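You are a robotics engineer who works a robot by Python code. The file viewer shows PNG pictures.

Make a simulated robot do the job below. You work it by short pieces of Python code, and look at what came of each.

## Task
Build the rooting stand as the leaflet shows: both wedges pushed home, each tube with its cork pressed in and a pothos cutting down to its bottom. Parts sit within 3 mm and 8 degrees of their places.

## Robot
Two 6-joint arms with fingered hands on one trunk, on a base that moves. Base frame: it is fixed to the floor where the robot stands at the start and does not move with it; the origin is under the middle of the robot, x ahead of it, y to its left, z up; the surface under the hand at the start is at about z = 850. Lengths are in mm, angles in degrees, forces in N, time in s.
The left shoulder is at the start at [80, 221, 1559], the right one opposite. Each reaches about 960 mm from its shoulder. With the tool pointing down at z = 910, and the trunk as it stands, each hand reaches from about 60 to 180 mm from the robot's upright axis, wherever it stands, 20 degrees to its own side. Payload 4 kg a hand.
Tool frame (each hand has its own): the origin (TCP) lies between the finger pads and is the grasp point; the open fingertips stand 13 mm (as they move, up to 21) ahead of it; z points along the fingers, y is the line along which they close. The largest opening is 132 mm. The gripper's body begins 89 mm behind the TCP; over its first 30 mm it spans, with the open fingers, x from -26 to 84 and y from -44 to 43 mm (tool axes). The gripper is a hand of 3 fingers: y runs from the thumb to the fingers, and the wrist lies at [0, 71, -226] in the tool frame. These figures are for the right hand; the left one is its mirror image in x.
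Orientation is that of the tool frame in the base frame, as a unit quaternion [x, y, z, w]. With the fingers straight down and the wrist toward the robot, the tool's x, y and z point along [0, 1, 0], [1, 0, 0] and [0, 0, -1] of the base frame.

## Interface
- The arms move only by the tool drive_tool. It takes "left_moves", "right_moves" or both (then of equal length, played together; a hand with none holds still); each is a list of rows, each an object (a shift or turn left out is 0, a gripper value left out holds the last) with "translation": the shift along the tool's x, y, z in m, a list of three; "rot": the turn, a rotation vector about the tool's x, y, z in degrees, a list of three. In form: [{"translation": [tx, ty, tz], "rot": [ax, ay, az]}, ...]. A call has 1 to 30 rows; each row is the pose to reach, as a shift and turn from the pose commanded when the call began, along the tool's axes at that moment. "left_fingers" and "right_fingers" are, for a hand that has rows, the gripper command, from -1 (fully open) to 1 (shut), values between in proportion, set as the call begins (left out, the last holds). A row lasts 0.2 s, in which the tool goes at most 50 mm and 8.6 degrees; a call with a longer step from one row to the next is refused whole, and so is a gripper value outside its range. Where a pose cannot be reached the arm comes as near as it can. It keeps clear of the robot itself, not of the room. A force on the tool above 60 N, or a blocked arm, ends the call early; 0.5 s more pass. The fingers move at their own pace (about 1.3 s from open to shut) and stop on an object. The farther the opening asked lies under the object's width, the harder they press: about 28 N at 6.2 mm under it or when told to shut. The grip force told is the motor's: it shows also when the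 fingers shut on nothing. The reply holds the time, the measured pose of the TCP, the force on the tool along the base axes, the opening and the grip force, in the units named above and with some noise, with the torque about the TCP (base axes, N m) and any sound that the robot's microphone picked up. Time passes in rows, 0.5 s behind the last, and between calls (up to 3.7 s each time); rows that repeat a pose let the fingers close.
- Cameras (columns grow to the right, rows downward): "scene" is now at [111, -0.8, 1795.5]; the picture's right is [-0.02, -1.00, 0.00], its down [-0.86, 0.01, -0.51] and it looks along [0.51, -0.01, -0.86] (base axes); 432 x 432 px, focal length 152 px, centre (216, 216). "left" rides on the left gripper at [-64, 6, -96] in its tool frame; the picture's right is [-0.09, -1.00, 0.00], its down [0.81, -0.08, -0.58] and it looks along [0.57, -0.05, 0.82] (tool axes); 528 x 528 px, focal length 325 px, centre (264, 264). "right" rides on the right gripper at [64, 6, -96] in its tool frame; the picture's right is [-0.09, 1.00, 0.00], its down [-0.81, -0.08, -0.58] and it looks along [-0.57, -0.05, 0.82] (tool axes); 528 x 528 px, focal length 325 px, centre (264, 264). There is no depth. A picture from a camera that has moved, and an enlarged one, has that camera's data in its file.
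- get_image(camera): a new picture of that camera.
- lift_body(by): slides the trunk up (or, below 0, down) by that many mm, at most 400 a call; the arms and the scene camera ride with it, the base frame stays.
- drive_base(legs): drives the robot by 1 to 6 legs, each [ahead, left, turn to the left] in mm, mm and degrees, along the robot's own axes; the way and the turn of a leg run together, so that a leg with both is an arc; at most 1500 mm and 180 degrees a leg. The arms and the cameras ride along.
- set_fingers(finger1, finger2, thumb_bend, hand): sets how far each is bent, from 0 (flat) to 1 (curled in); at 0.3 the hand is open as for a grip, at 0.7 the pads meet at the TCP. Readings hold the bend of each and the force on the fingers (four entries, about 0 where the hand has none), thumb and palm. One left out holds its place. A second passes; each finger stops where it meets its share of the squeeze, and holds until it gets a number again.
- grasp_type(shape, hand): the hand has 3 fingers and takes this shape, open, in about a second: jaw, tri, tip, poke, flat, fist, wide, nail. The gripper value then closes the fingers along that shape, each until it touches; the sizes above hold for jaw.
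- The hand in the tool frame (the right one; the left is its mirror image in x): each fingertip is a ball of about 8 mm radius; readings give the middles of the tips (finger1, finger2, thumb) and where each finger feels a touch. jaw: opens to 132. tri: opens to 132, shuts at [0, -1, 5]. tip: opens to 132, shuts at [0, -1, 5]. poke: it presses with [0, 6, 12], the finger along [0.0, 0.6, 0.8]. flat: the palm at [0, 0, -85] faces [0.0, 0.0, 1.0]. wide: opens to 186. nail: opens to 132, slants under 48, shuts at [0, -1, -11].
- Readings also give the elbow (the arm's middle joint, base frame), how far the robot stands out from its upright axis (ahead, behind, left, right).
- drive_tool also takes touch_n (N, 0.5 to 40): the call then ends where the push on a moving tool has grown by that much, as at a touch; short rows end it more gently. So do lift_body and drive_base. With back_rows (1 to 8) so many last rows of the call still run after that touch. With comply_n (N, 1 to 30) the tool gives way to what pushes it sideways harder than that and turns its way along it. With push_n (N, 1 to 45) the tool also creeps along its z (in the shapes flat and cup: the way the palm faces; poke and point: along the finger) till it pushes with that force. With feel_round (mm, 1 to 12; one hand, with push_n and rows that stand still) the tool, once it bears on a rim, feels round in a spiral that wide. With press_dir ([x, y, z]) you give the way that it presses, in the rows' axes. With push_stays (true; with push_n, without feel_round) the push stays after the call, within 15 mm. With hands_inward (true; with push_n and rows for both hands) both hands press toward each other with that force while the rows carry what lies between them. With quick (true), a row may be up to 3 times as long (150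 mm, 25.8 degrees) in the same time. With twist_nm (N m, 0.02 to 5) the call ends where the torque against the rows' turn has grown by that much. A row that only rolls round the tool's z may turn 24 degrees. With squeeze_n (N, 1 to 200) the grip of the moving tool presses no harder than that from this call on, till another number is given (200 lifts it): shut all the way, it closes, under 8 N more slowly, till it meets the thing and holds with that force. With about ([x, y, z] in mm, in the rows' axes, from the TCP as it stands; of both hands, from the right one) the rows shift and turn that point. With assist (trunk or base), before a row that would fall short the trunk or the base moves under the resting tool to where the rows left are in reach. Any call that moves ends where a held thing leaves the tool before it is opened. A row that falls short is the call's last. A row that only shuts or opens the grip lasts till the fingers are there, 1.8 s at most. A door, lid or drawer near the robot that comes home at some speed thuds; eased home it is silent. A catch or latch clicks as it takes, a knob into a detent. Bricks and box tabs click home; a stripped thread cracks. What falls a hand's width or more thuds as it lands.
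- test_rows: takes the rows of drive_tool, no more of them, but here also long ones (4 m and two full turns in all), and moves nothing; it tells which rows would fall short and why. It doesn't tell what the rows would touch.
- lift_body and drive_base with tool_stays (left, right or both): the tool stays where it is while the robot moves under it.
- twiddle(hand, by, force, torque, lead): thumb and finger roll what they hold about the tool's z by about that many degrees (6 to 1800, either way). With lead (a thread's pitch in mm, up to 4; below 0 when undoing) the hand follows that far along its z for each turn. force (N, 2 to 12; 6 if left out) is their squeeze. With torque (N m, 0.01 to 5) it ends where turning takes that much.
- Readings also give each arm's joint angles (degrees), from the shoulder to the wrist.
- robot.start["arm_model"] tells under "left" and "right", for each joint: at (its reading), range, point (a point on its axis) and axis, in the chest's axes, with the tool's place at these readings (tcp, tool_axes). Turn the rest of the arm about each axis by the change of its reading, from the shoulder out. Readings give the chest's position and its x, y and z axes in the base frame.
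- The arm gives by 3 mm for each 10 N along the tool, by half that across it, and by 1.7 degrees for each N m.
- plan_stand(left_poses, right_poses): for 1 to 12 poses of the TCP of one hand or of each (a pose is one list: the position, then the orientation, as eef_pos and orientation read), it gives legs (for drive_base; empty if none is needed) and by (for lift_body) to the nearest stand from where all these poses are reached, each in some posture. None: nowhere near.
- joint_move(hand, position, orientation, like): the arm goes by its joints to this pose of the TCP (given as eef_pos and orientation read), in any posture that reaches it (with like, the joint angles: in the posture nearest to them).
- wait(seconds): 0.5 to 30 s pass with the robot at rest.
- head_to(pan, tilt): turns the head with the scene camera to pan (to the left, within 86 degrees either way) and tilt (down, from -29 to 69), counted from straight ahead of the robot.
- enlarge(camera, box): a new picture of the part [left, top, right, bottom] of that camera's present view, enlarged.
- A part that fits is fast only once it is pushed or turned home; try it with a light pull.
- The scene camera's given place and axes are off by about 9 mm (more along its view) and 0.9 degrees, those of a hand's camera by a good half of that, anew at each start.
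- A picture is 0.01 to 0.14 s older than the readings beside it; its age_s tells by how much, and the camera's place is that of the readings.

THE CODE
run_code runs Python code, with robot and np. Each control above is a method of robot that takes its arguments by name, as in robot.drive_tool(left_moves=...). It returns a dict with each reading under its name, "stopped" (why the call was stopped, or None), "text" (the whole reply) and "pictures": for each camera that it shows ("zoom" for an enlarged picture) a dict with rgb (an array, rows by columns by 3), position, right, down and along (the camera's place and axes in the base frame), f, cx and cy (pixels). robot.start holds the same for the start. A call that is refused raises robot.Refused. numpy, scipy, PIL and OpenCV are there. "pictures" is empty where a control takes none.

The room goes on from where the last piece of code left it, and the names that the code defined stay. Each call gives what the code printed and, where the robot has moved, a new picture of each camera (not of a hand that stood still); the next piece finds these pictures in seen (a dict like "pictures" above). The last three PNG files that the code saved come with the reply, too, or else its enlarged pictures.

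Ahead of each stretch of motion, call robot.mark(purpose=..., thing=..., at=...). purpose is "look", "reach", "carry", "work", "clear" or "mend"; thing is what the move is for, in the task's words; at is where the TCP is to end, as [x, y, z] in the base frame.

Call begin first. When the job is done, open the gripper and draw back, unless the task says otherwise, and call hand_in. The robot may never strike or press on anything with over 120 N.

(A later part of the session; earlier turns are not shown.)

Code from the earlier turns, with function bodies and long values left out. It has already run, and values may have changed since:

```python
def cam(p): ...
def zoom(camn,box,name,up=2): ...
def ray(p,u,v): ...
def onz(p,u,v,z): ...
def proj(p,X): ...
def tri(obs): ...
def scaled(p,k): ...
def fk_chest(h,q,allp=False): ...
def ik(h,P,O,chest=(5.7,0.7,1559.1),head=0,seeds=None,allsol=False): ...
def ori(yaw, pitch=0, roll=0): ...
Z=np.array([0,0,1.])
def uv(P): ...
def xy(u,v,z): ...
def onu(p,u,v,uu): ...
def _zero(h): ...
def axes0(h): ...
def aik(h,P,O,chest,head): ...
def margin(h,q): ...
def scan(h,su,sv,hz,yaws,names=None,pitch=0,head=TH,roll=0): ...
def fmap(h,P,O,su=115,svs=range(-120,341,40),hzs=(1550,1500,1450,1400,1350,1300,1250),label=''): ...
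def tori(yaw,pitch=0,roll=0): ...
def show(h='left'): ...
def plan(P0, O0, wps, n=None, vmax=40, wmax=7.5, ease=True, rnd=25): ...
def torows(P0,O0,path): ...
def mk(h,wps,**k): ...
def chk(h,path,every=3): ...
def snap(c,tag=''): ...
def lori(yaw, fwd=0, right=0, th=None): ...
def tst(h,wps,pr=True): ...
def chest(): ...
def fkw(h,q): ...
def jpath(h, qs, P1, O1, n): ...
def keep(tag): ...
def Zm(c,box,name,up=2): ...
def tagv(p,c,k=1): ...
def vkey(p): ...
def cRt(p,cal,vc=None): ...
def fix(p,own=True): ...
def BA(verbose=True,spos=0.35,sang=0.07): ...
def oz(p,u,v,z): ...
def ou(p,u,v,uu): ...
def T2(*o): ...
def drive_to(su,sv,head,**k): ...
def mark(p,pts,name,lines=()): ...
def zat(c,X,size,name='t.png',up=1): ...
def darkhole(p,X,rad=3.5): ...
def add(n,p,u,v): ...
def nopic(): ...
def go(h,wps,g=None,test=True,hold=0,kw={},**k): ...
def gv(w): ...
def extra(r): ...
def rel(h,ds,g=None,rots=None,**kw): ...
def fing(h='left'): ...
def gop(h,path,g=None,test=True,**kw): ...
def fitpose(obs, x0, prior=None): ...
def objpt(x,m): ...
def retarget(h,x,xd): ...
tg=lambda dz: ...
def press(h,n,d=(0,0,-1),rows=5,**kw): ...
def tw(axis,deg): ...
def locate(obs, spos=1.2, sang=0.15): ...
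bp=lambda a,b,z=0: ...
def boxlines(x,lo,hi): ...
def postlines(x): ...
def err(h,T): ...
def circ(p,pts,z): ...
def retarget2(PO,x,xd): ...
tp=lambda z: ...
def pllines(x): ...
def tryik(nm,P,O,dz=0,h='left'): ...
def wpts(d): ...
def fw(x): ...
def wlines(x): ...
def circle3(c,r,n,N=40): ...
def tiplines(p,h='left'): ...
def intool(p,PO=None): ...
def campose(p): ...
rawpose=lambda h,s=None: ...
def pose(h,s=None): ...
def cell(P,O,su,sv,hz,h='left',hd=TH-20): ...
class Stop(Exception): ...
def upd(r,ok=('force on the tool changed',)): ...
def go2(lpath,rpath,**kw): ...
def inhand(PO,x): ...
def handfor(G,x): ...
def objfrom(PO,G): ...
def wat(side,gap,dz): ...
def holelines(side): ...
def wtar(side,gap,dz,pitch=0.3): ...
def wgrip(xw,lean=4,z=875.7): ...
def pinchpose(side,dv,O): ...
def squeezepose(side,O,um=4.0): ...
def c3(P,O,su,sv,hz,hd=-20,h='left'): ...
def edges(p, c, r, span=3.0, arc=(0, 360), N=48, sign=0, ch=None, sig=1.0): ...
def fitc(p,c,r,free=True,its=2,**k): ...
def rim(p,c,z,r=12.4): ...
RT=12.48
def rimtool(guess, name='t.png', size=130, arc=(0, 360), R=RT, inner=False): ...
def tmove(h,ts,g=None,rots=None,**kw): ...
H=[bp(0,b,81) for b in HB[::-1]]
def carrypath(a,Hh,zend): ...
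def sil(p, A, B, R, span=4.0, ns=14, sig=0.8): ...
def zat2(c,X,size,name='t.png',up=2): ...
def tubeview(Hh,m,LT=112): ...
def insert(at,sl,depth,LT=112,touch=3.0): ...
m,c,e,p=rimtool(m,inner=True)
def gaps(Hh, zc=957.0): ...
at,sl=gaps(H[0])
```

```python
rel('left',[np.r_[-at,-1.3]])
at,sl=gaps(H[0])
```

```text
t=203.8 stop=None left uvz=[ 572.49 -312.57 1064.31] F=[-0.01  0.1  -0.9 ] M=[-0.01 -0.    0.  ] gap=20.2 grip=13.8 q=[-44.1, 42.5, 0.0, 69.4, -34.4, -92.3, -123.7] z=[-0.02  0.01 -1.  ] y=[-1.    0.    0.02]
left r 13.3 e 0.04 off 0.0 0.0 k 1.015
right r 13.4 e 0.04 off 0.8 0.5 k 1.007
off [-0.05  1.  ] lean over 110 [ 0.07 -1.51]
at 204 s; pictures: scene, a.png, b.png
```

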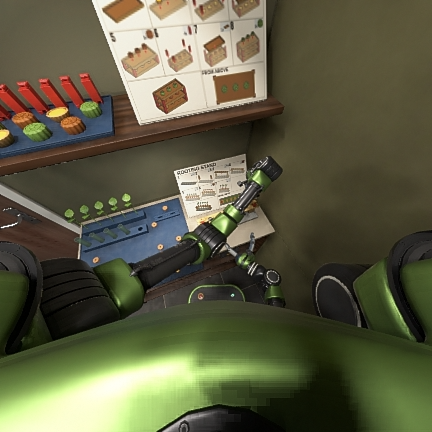

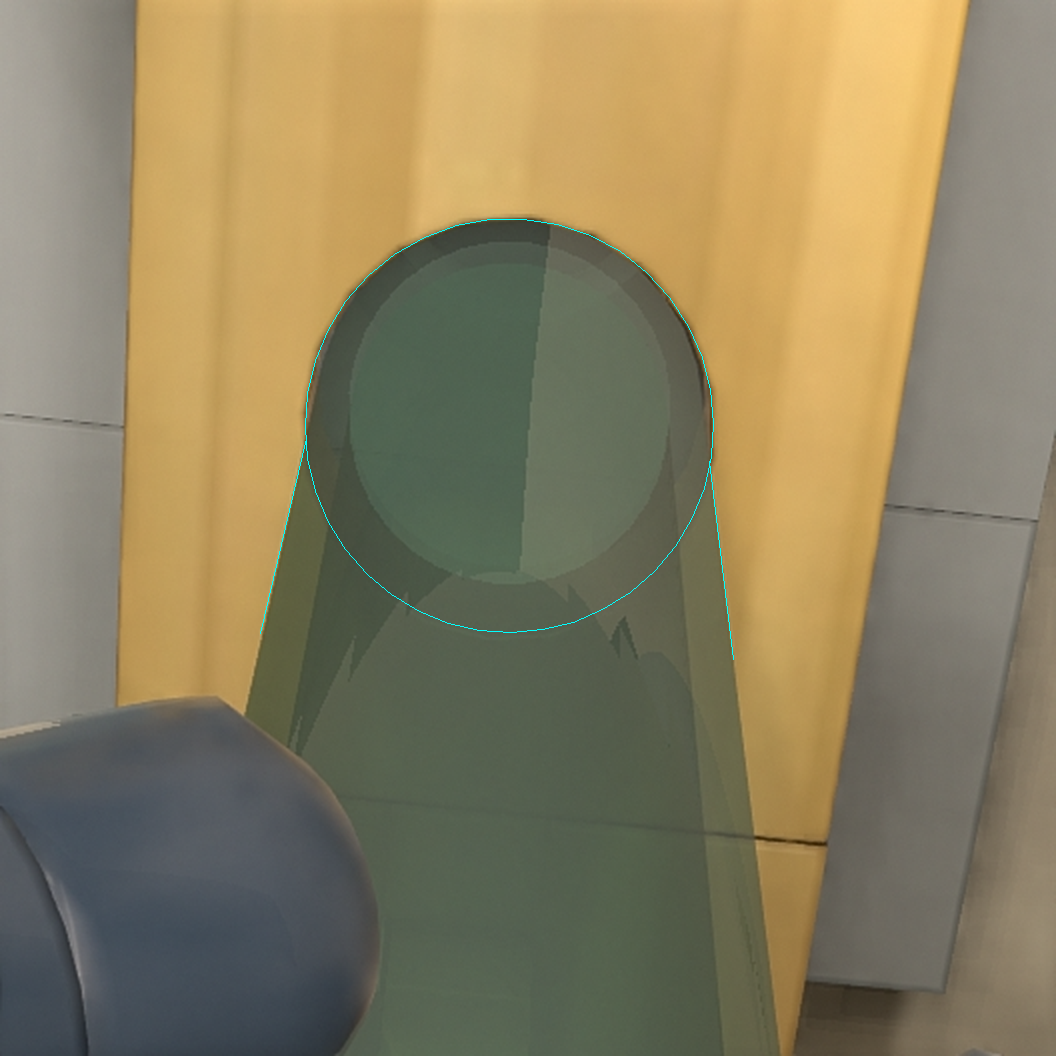

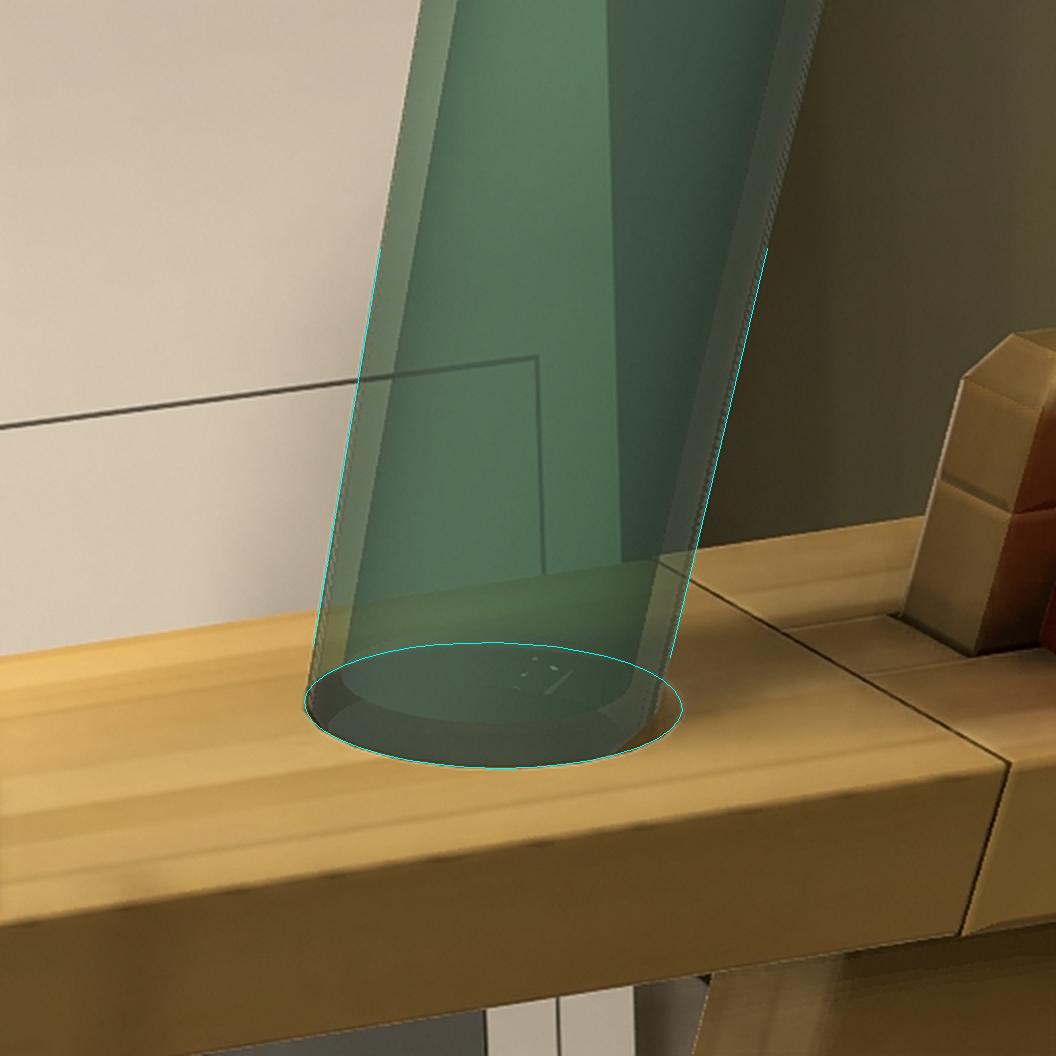

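```python
rel('left',[(0.05,-1.2,-0.3)])
at,sl=gaps(H[0])
```

```text
t=204.3 stop=None left uvz=[ 572.58 -312.04 1064.13] F=[ 0.07 -0.5   0.4 ] M=[-0.02  0.02  0.01] gap=20.2 grip=13.5 q=[-44.2, 42.6, 0.0, 69.1, -34.4, -92.2, -123.5] z=[-0.02  0.01 -1.  ] y=[-1.    0.    0.02]
left r 13.39 e 0.04 off -0.4 -0.3 k 1.007
right r 13.32 e 0.06 off -0.1 -0.3 k 1.007
off [-0.42  0.16] lean over 110 [ 0.37 -1.19]
at 204 s; pictures: scene, a.png, b.png
```

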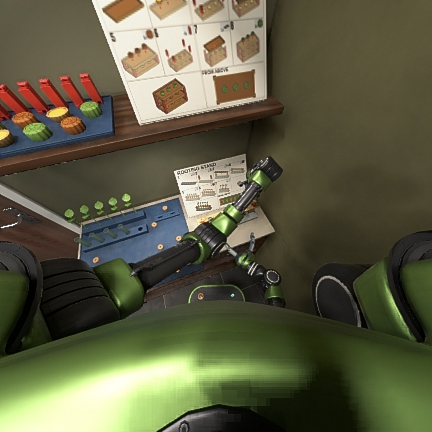

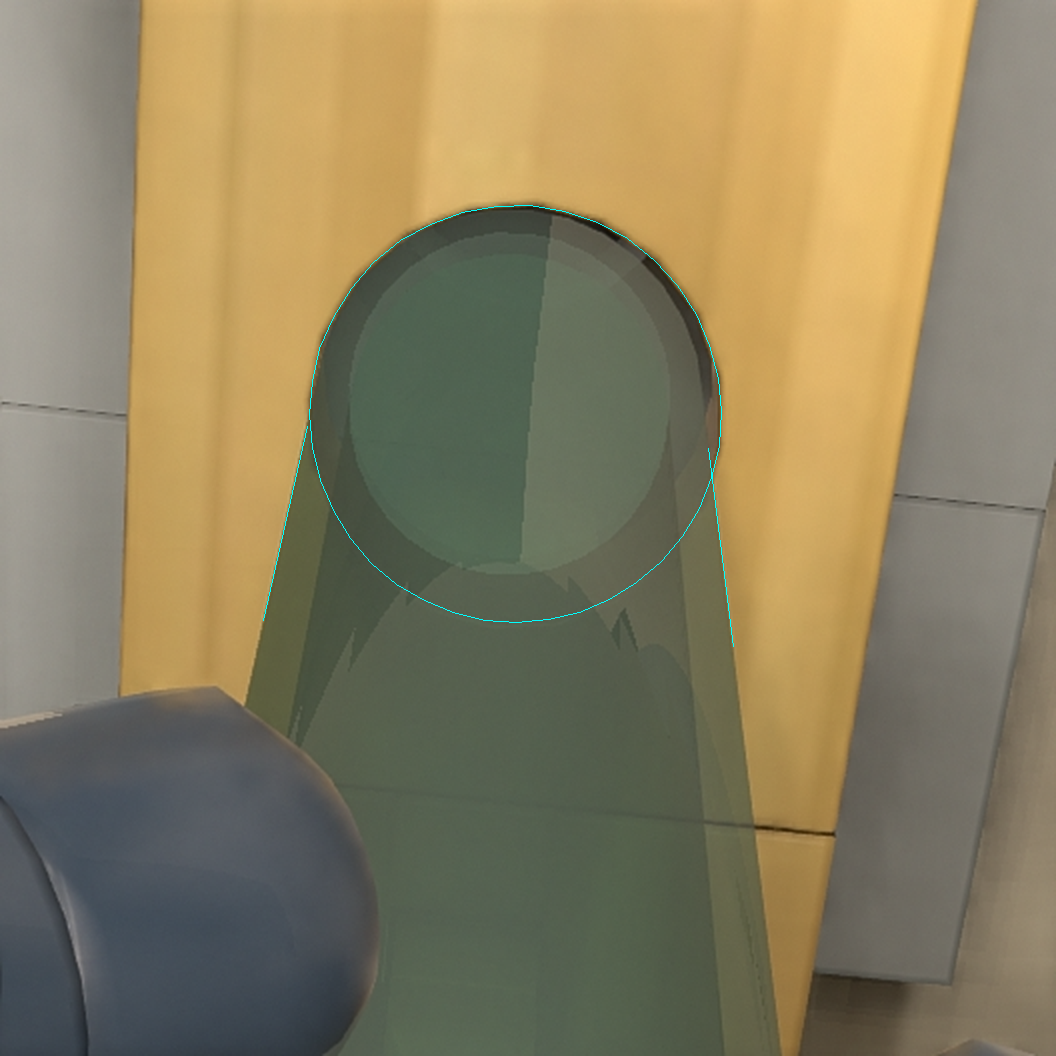

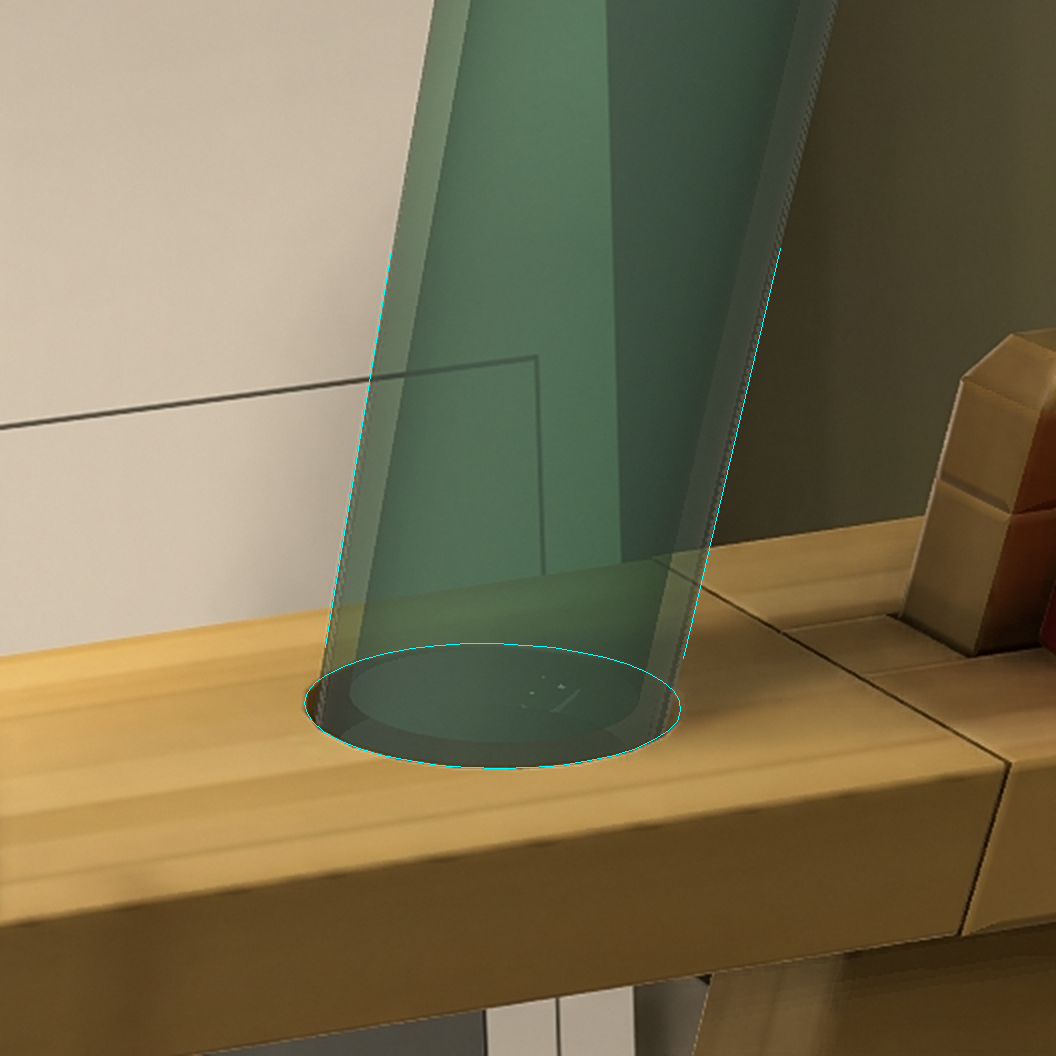

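```python
robot.mark(purpose='carry',thing='tube',at=xy(H[0][0],H[0][1],972).tolist())
zs=np.arange(-5,-73,-5.0); N_=len(zs)
lean=np.array([0.37,-1.19])/110
ds=[np.r_[np.array([0.3,0])-lean*110*max(0,(-z-10)/60),z] for z in zs]
ro=[np.degrees([lean[1],-lean[0],0])*max(0,(-z-10)/60) for z in zs]
r=rel('left',ds,rots=ro,touch_n=3.5); fing()
pr=zat2('right',xy(H[0][0],H[0][1],925),190,'b.png',2)
```

```text
t=207.6 stop=None left uvz=[ 571.67 -312.69  992.63] F=[ 0.53  0.57 -0.1 ] M=[ 0.03 -0.03 -0.02] gap=20.0 grip=13.0 q=[-44.1, 39.4, 0.0, 62.8, -34.3, -83.6, -117.7] z=[-0.02 -0.01 -1.  ] y=[-1.    0.01  0.02]
[[-12.4, 13.1, 4.7], [11.9, 17.3, 4.1], [-0.5, -16.0, 2.3]] [5.6, 7.5, 0.0, 0.1, 10.6, 0.1] {'left_touch': [[-7.2, 11.6, 3.5], [8.0, 11.6, 4.3], [0.5, -9.7, 3.2]]}
at 208 s; pictures: scene, left, b.png
```

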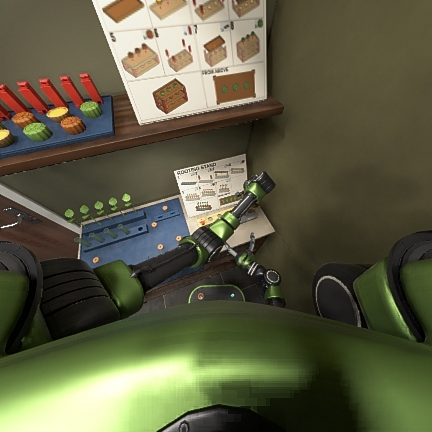

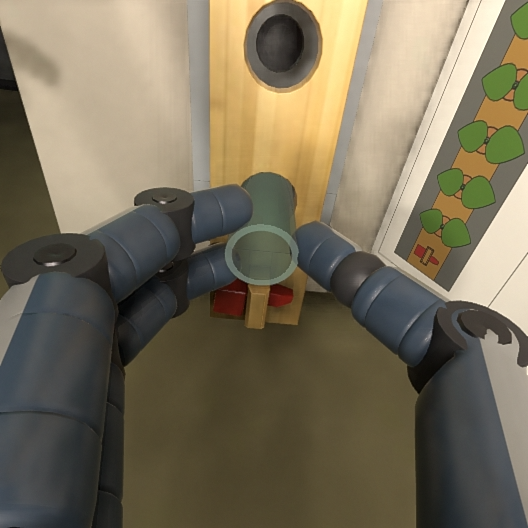

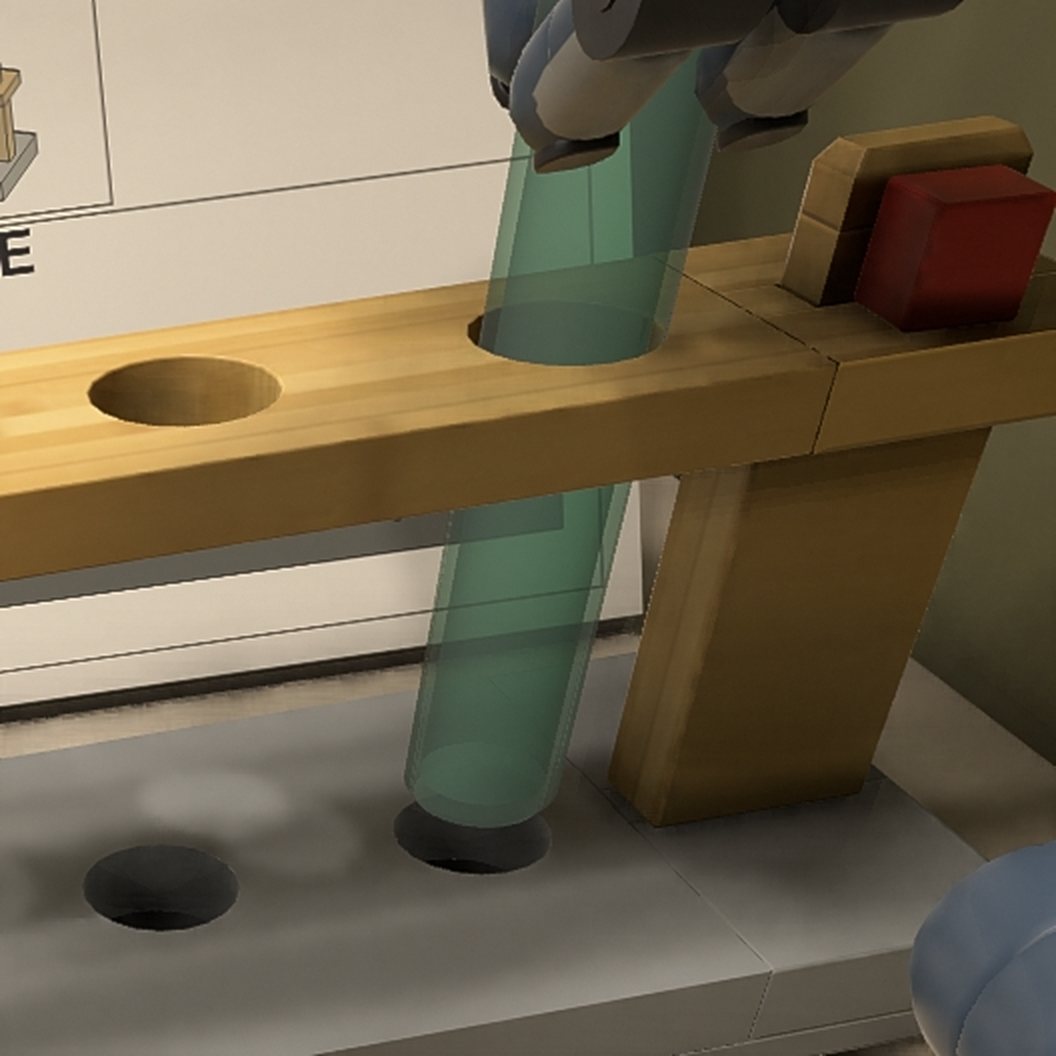

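```python
def footview(i,z0=885):
    Hh=H[i]; Hb=np.r_[Hh[:2],872.45]
    p=zat2('right',xy(Hh[0],Hh[1],895),100,'b.png',2)
    c,rr,e,E=fitc(p,Hb,13.2,free=False,sign=1,span=2.5,arc=(70,240),its=3,sig=1.5,N=60)
    A=np.r_[c[:2],z0]; B=np.r_[c[:2],922]
    n,o0,o1,k,L=sil(p,A,B,RT,span=4,sig=1.2,ns=20); s=(o1-o0)/(B[2]-A[2])
    mark(p,[],'b.png',L+[circle3(xy(*c),rr,Z)])
    print('base hole',c-Hb,round(e,2),'n',n,'foot off',round(o0-s*(z0-875),2),'at plate',round(o0+s*(953-z0),2),'k',round(k,3))
    p2=zat2('right',xy(Hh[0],Hh[1],960),100,'t.png',2)
    c2,rr,e,E=fitc(p2,Hh,13.35,free=False,sign=1,span=3,arc=(55,245),ch=(1,0.3,-0.5),its=3,sig=1.5,N=60); print('plate hole off base hole',round(n@(c2-c),2))
    p3=zat2('left',xy(Hh[0],Hh[1],965),130,'a.png',2)
    c3_,rr,e,E=fitc(p3,Hh,13.35,free=False,sign=1,span=3,arc=(10,170),ch=(1,0.3,-0.5),its=3,sig=1.5,N=60)
    mm,top,e2,_=rimtool(m,inner=True); print('left: plate hole',c3_-Hh,round(e,2),'rim',top-Hh,mm)
    mark(p3,[],'a.png',[circle3(xy(*c3_),13.35,Z)])
    return n,o0-s*(z0-875)
n,off=footview(0)
```

```text
base hole [-0.99  0.6   0.  ] 0.04 n [ 0.5   0.87 -0.  ] foot off 0.31 at plate -0.54 k 1.0
plate hole off base hole 0.62
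left: plate hole [-1.64  1.18  0.  ] 0.05 rim [-2.44  0.16 42.1 ] [ 1.98  2.82 -2.84]
at 208 s; pictures: b.png, t.png, a.png
```

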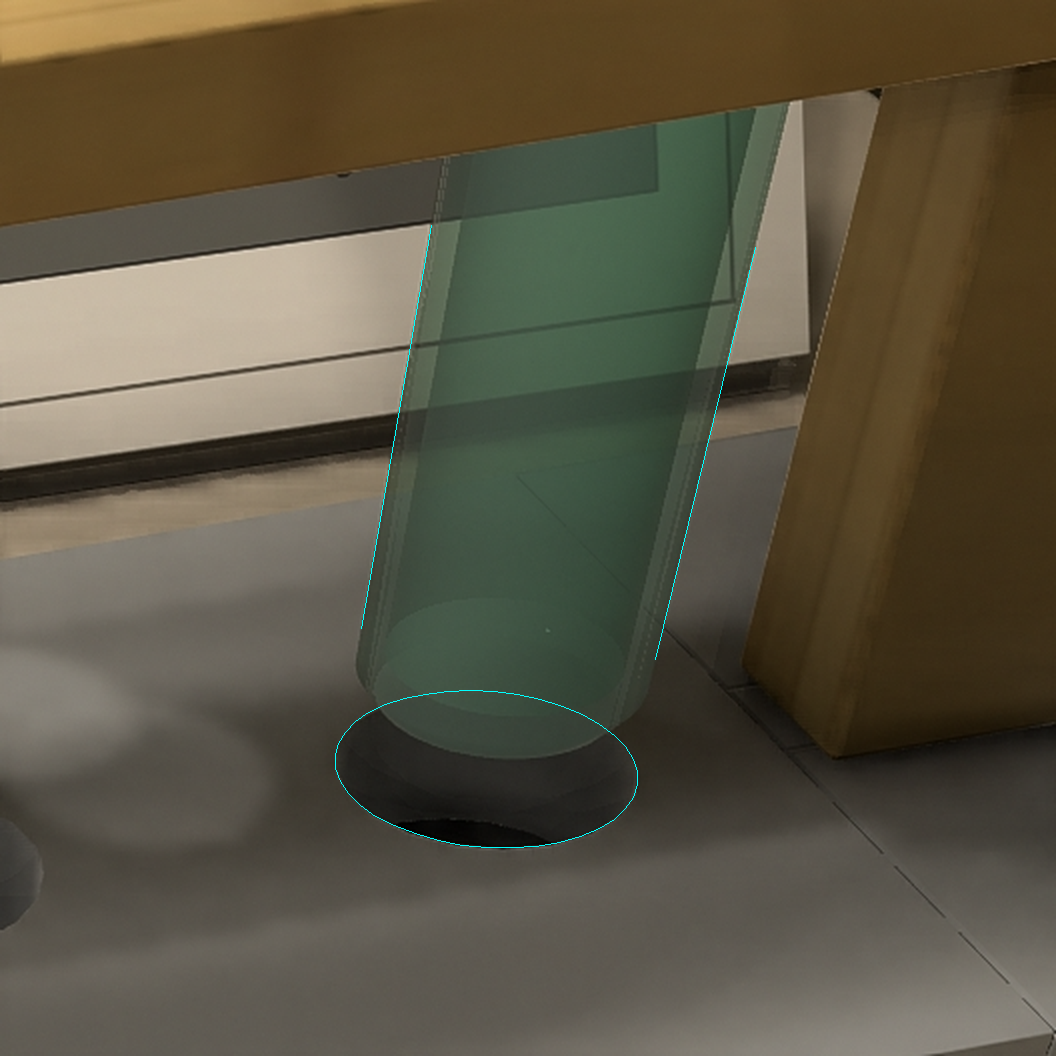

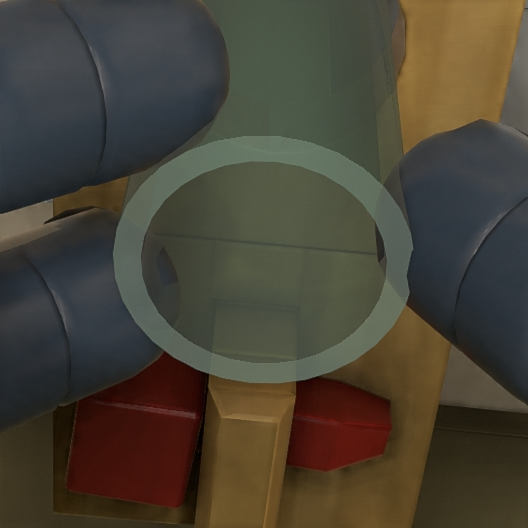

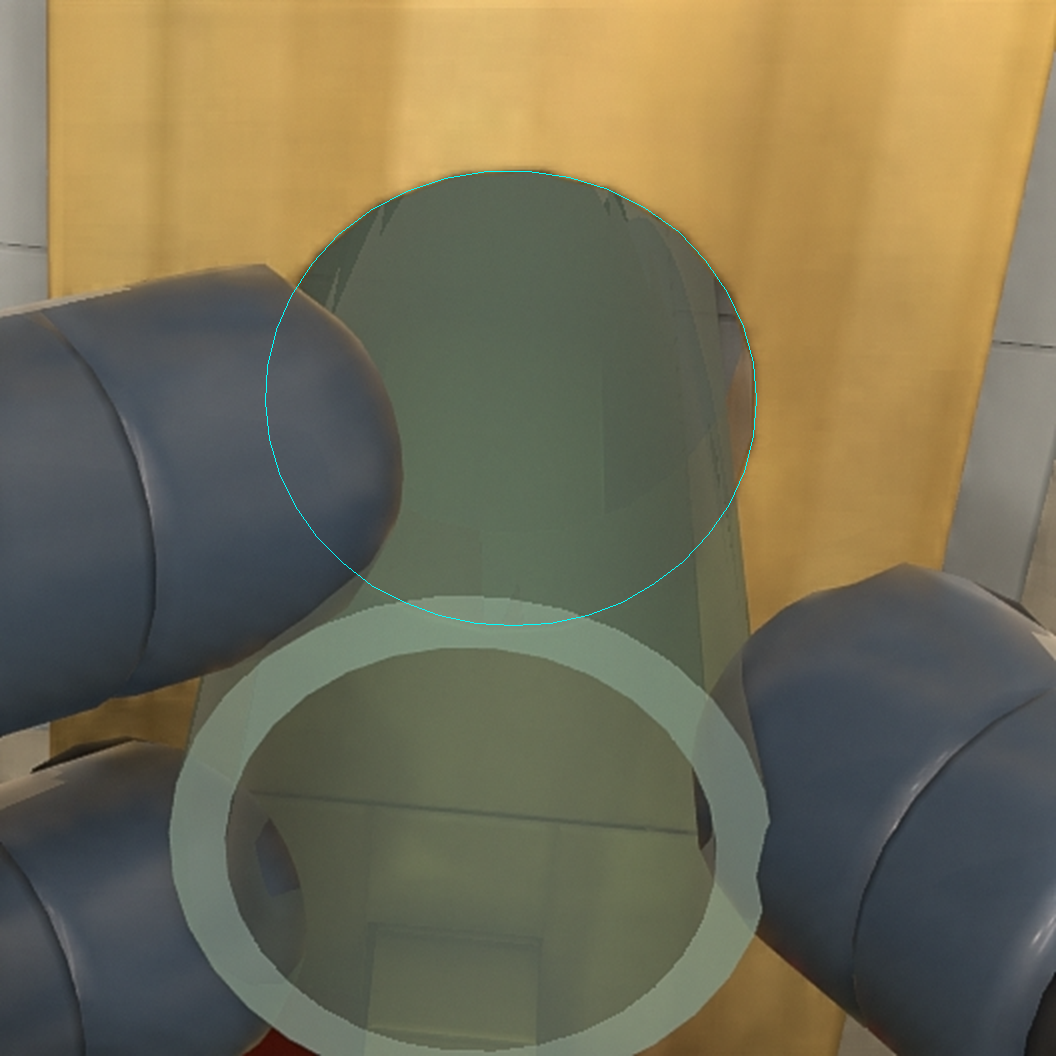

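```python
zs=[-3,-7,-11,-15,-18,-21,-23]
r=rel('left',[(0.5,0.4,z) for z in zs],rots=[(-0.25,0.25,0)]*len(zs),touch_n=3.5); fing()
m,c,e,p=rimtool(m,inner=True); print(m,c,e)
pr=zat2('right',xy(H[0][0],H[0][1],925),170,'b.png',2)
```

```text
t=209.4 stop=stopped in row 6 (left hand): the force on the tool changed by as much as was asked; the commanded pose now lies on the row's line, as far along as the tool got left uvz=[ 573.68 -310.39  978.81] F=[-0.37 -0.25  1.9 ] M=[ 0.01 -0.03 -0.02] gap=19.2 grip=12.5 q=[-43.9, 39.2, 0.0, 61.1, -34.3, -81.9, -116.8] z=[-0.02 -0.01 -1.  ] y=[-1.    0.    0.02]
  > stopped in row 6 (left hand): the force on the tool changed by as much as was asked; the commanded pose now lies on the row's line, as far along as the tool got
[[-12.4, 13.1, 4.7], [11.9, 17.3, 4.1], [-0.3, -17.2, 3.0]] [5.2, 7.3, 0.0, 0.0, 9.7, 0.0] {'left_touch': [[-6.8, 10.5, 4.0], [7.9, 11.4, 3.6], [1.3, -10.2, 3.1]]}
[ 1.31  2.53 -3.73] [ 571.23 -311.67  982.6 ] 0.05
at 209 s; pictures: scene, left, t.png, b.png
```

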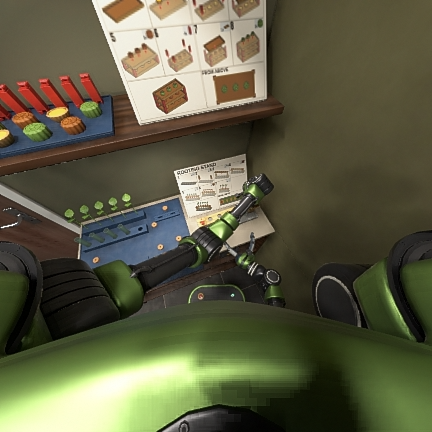

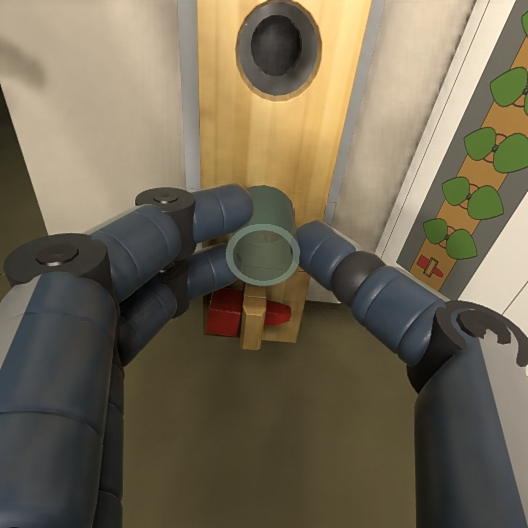

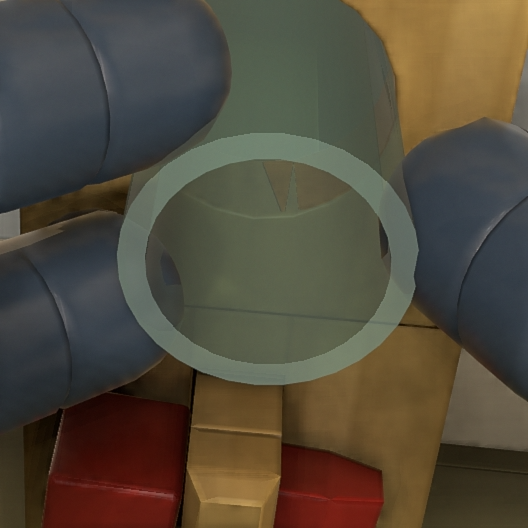

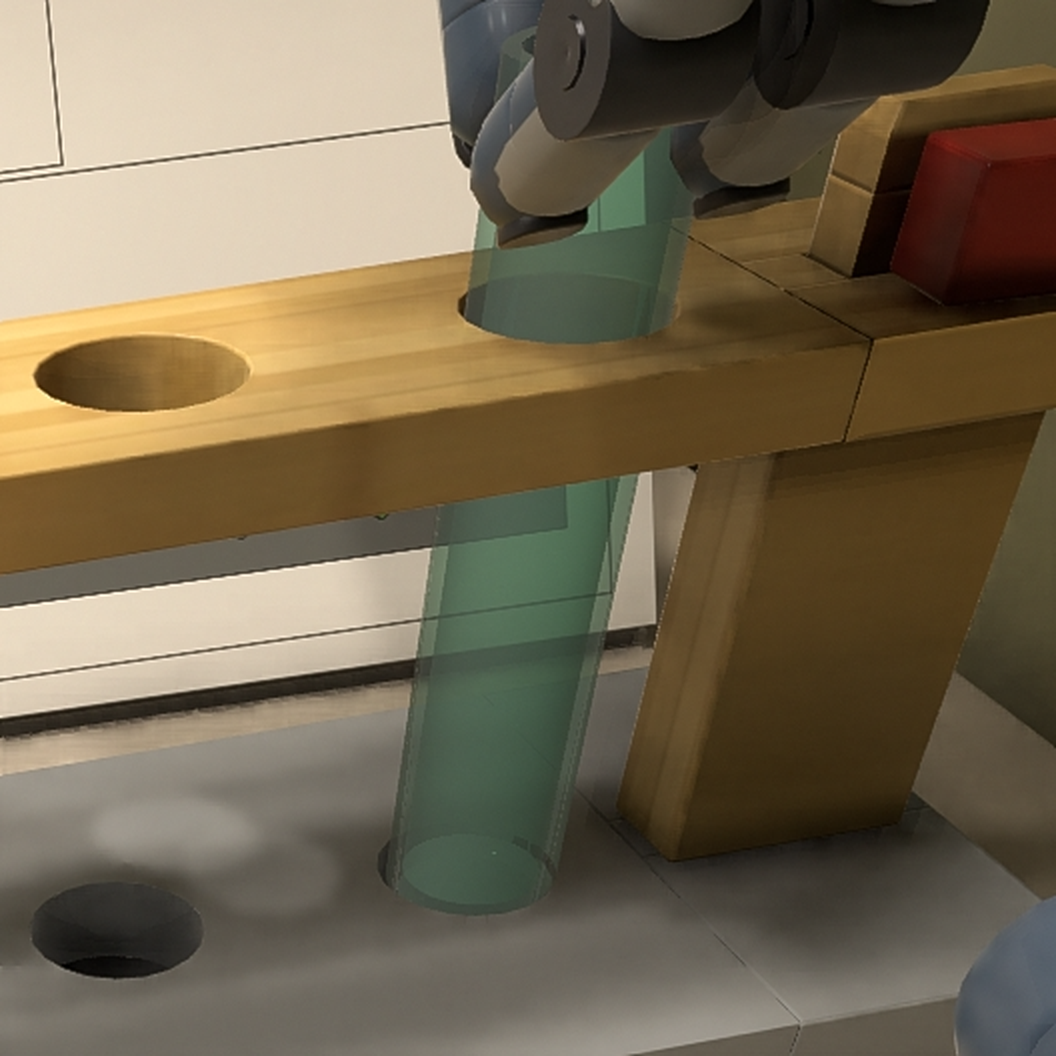

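```python
n,off=footview(0,z0=880)
pr=zat2('right',xy(H[0][0],H[0][1],874),50,'c.png',2)
```

```text
base hole [-1.01  0.57  0.  ] 0.1 n [ 0.5   0.87 -0.  ] foot off -0.8 at plate 0.69 k 1.0
plate hole off base hole 0.99
left: plate hole [-1.15  2.98  0.  ] 0.06 rim [-0.11  3.13 29.15] [ 1.31  2.53 -3.73]
at 209 s; pictures: t.png, a.png, c.png
```

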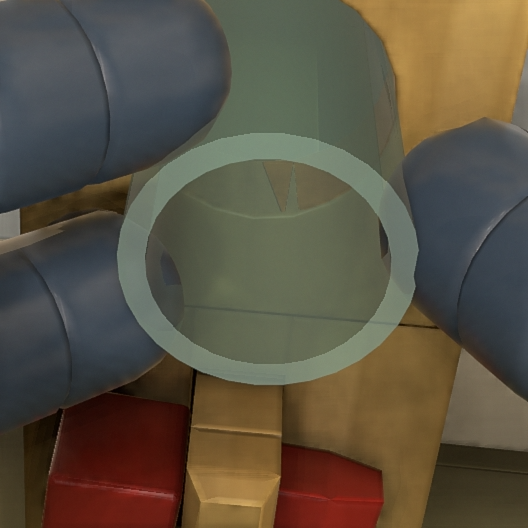

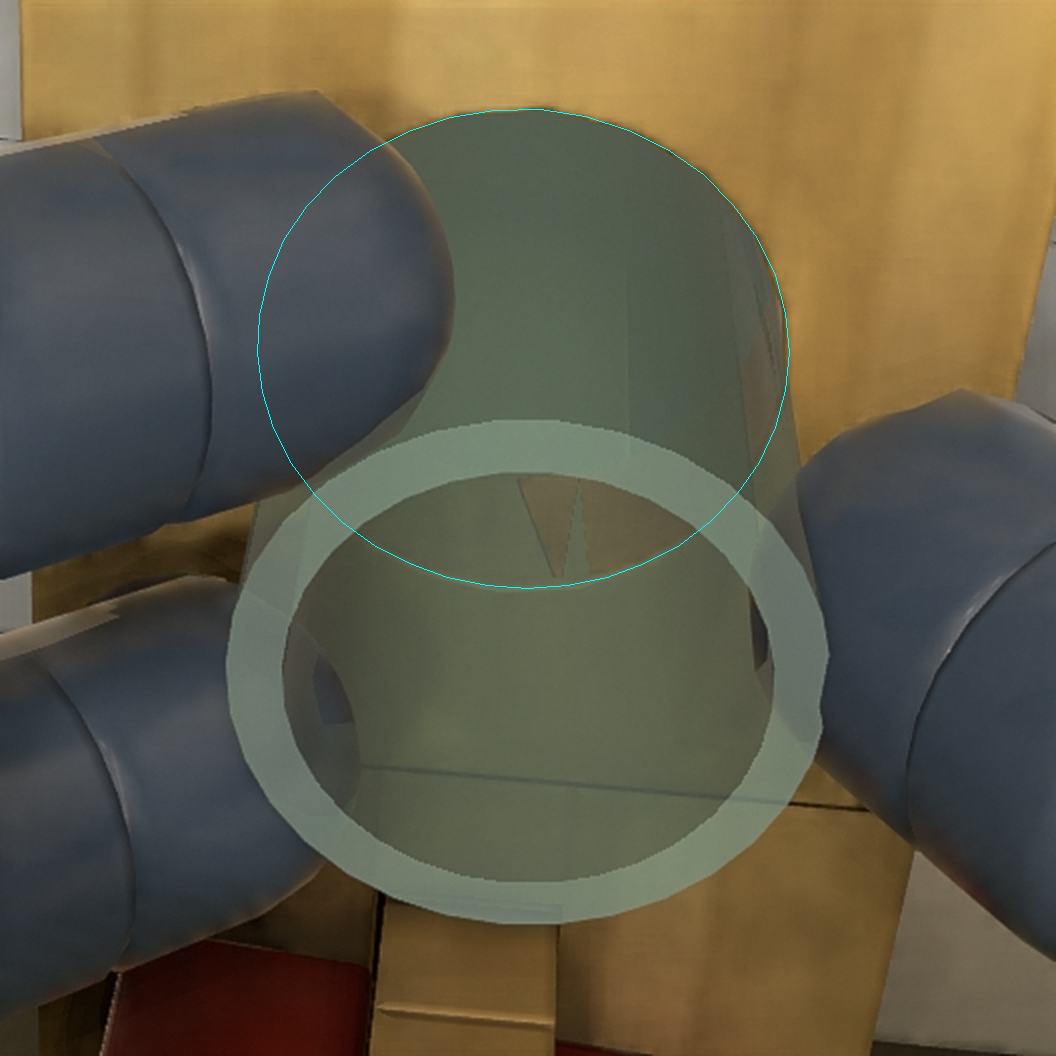

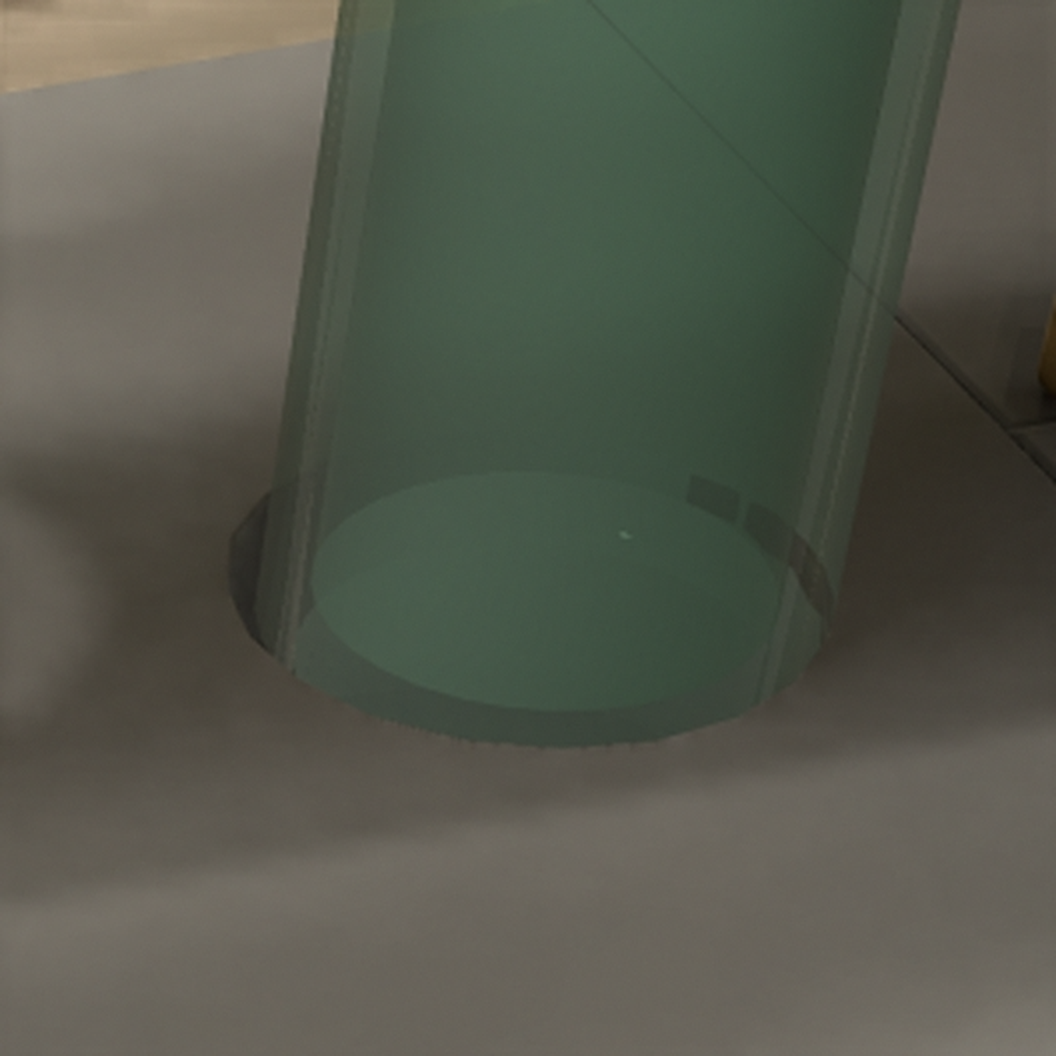

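```python
robot.mark(purpose='work',thing='tube',at=xy(H[0][0],H[0][1],972).tolist())
r=press('left',8,rows=5); fing()
m,c,e,p=rimtool(m,inner=True); print(m,c,e)
pr=zat2('right',xy(H[0][0],H[0][1],925),170,'b.png',2)
```

```text
t=211.0 stop=None left uvz=[ 573.56 -311.69  979.79] F=[-0.65  1.12  7.8 ] M=[ 0.01  0.03 -0.01] gap=19.7 grip=13.0 q=[-43.8, 39.3, 0.0, 60.7, -34.4, -81.5, -116.5] z=[-0.02 -0.01 -1.  ] y=[-1.    0.    0.02]
[[-12.4, 13.1, 4.7], [11.9, 17.3, 4.1], [0.2, -15.7, 2.7]] [7.2, 8.5, 0.1, 0.0, 12.6, 0.0] {'left_touch': [[-6.8, 10.9, 3.8], [8.7, 12.0, 3.9], [2.1, -10.3, 3.6]]}
[ 1.33  2.96 -4.81] [ 570.69 -312.95  984.67] 0.03
at 211 s; pictures: scene, t.png, b.png
```

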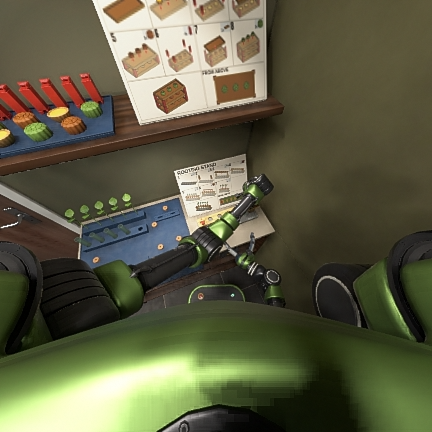

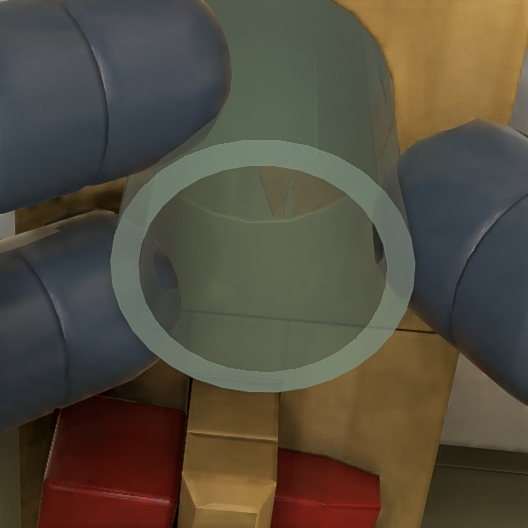

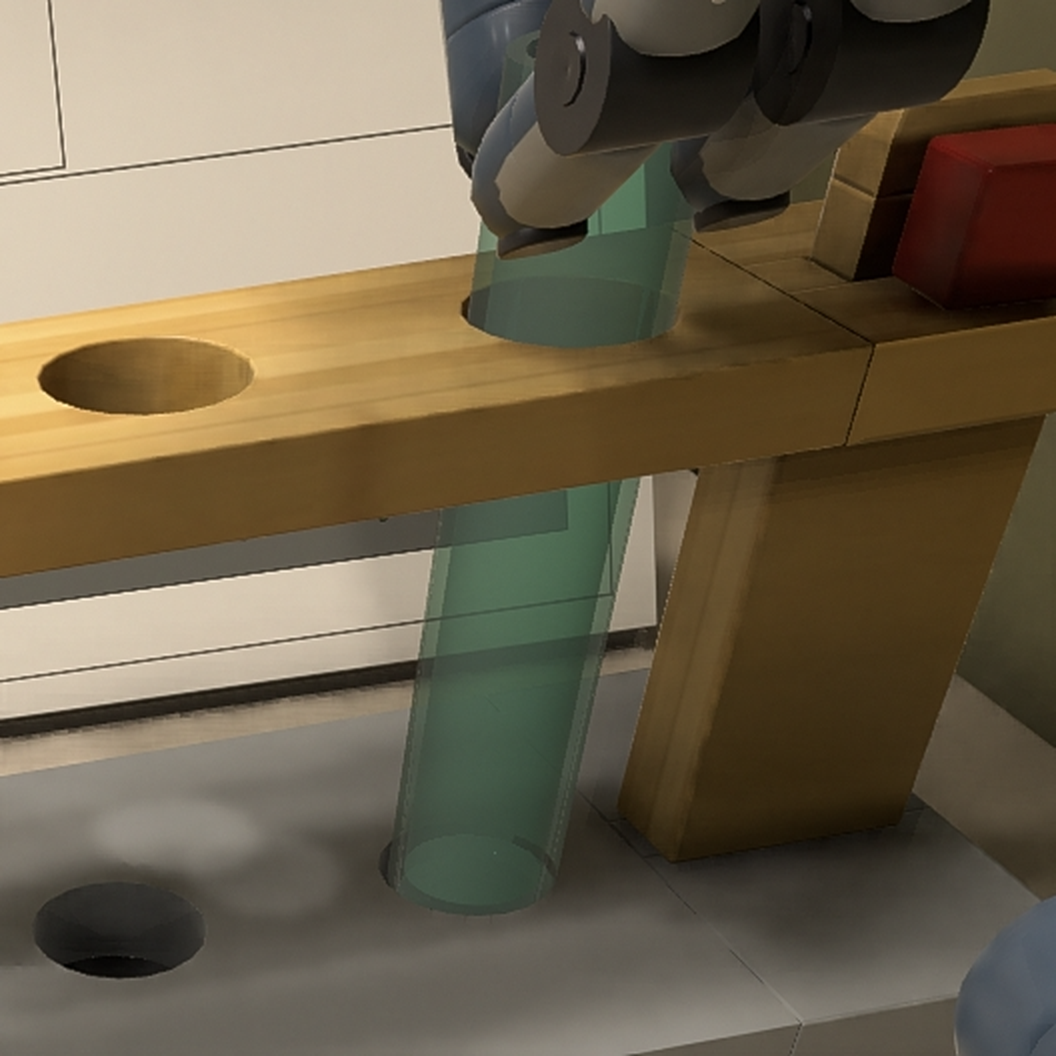

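```python
ks=[0,0,0.15,0.35,0.55,0.75,0.9,1.0,1.0]
P0,O0=pose('left')
r=rel('left',[(0,0,0)]*len(ks),rots=[(2.0*k,0.5*k,0) for k in ks],push_n=1.5,press_dir=(O0.T@-Z).tolist()); fing()
m,c,e,p=rimtool(m,inner=True); print(m,c,e)
pr=zat2('right',xy(H[0][0],H[0][1],925),170,'b.png',2)
```

```text
t=213.1 stop=None left uvz=[ 574.59 -310.4   979.27] F=[-0.07 -0.21  1.6 ] M=[-0.03 -0.02 -0.01] gap=19.7 grip=9.5 q=[-44.0, 40.5, 0.0, 58.8, -34.7, -82.4, -117.1] z=[-0.03  0.02 -1.  ] y=[-1.    0.    0.03]
[[-12.4, 13.1, 4.7], [11.9, 17.3, 4.1], [0.2, -15.7, 2.7]] [4.6, 6.4, 0.0, 0.0, 8.0, 0.0] {'left_touch': [[-7.4, 11.1, 3.3], [8.5, 11.1, 4.0], [0.7, -9.8, 3.3]]}
[ 1.04  2.9  -4.22] [ 571.81 -311.52  983.54] 0.04
at 213 s; pictures: scene, t.png, b.png
```

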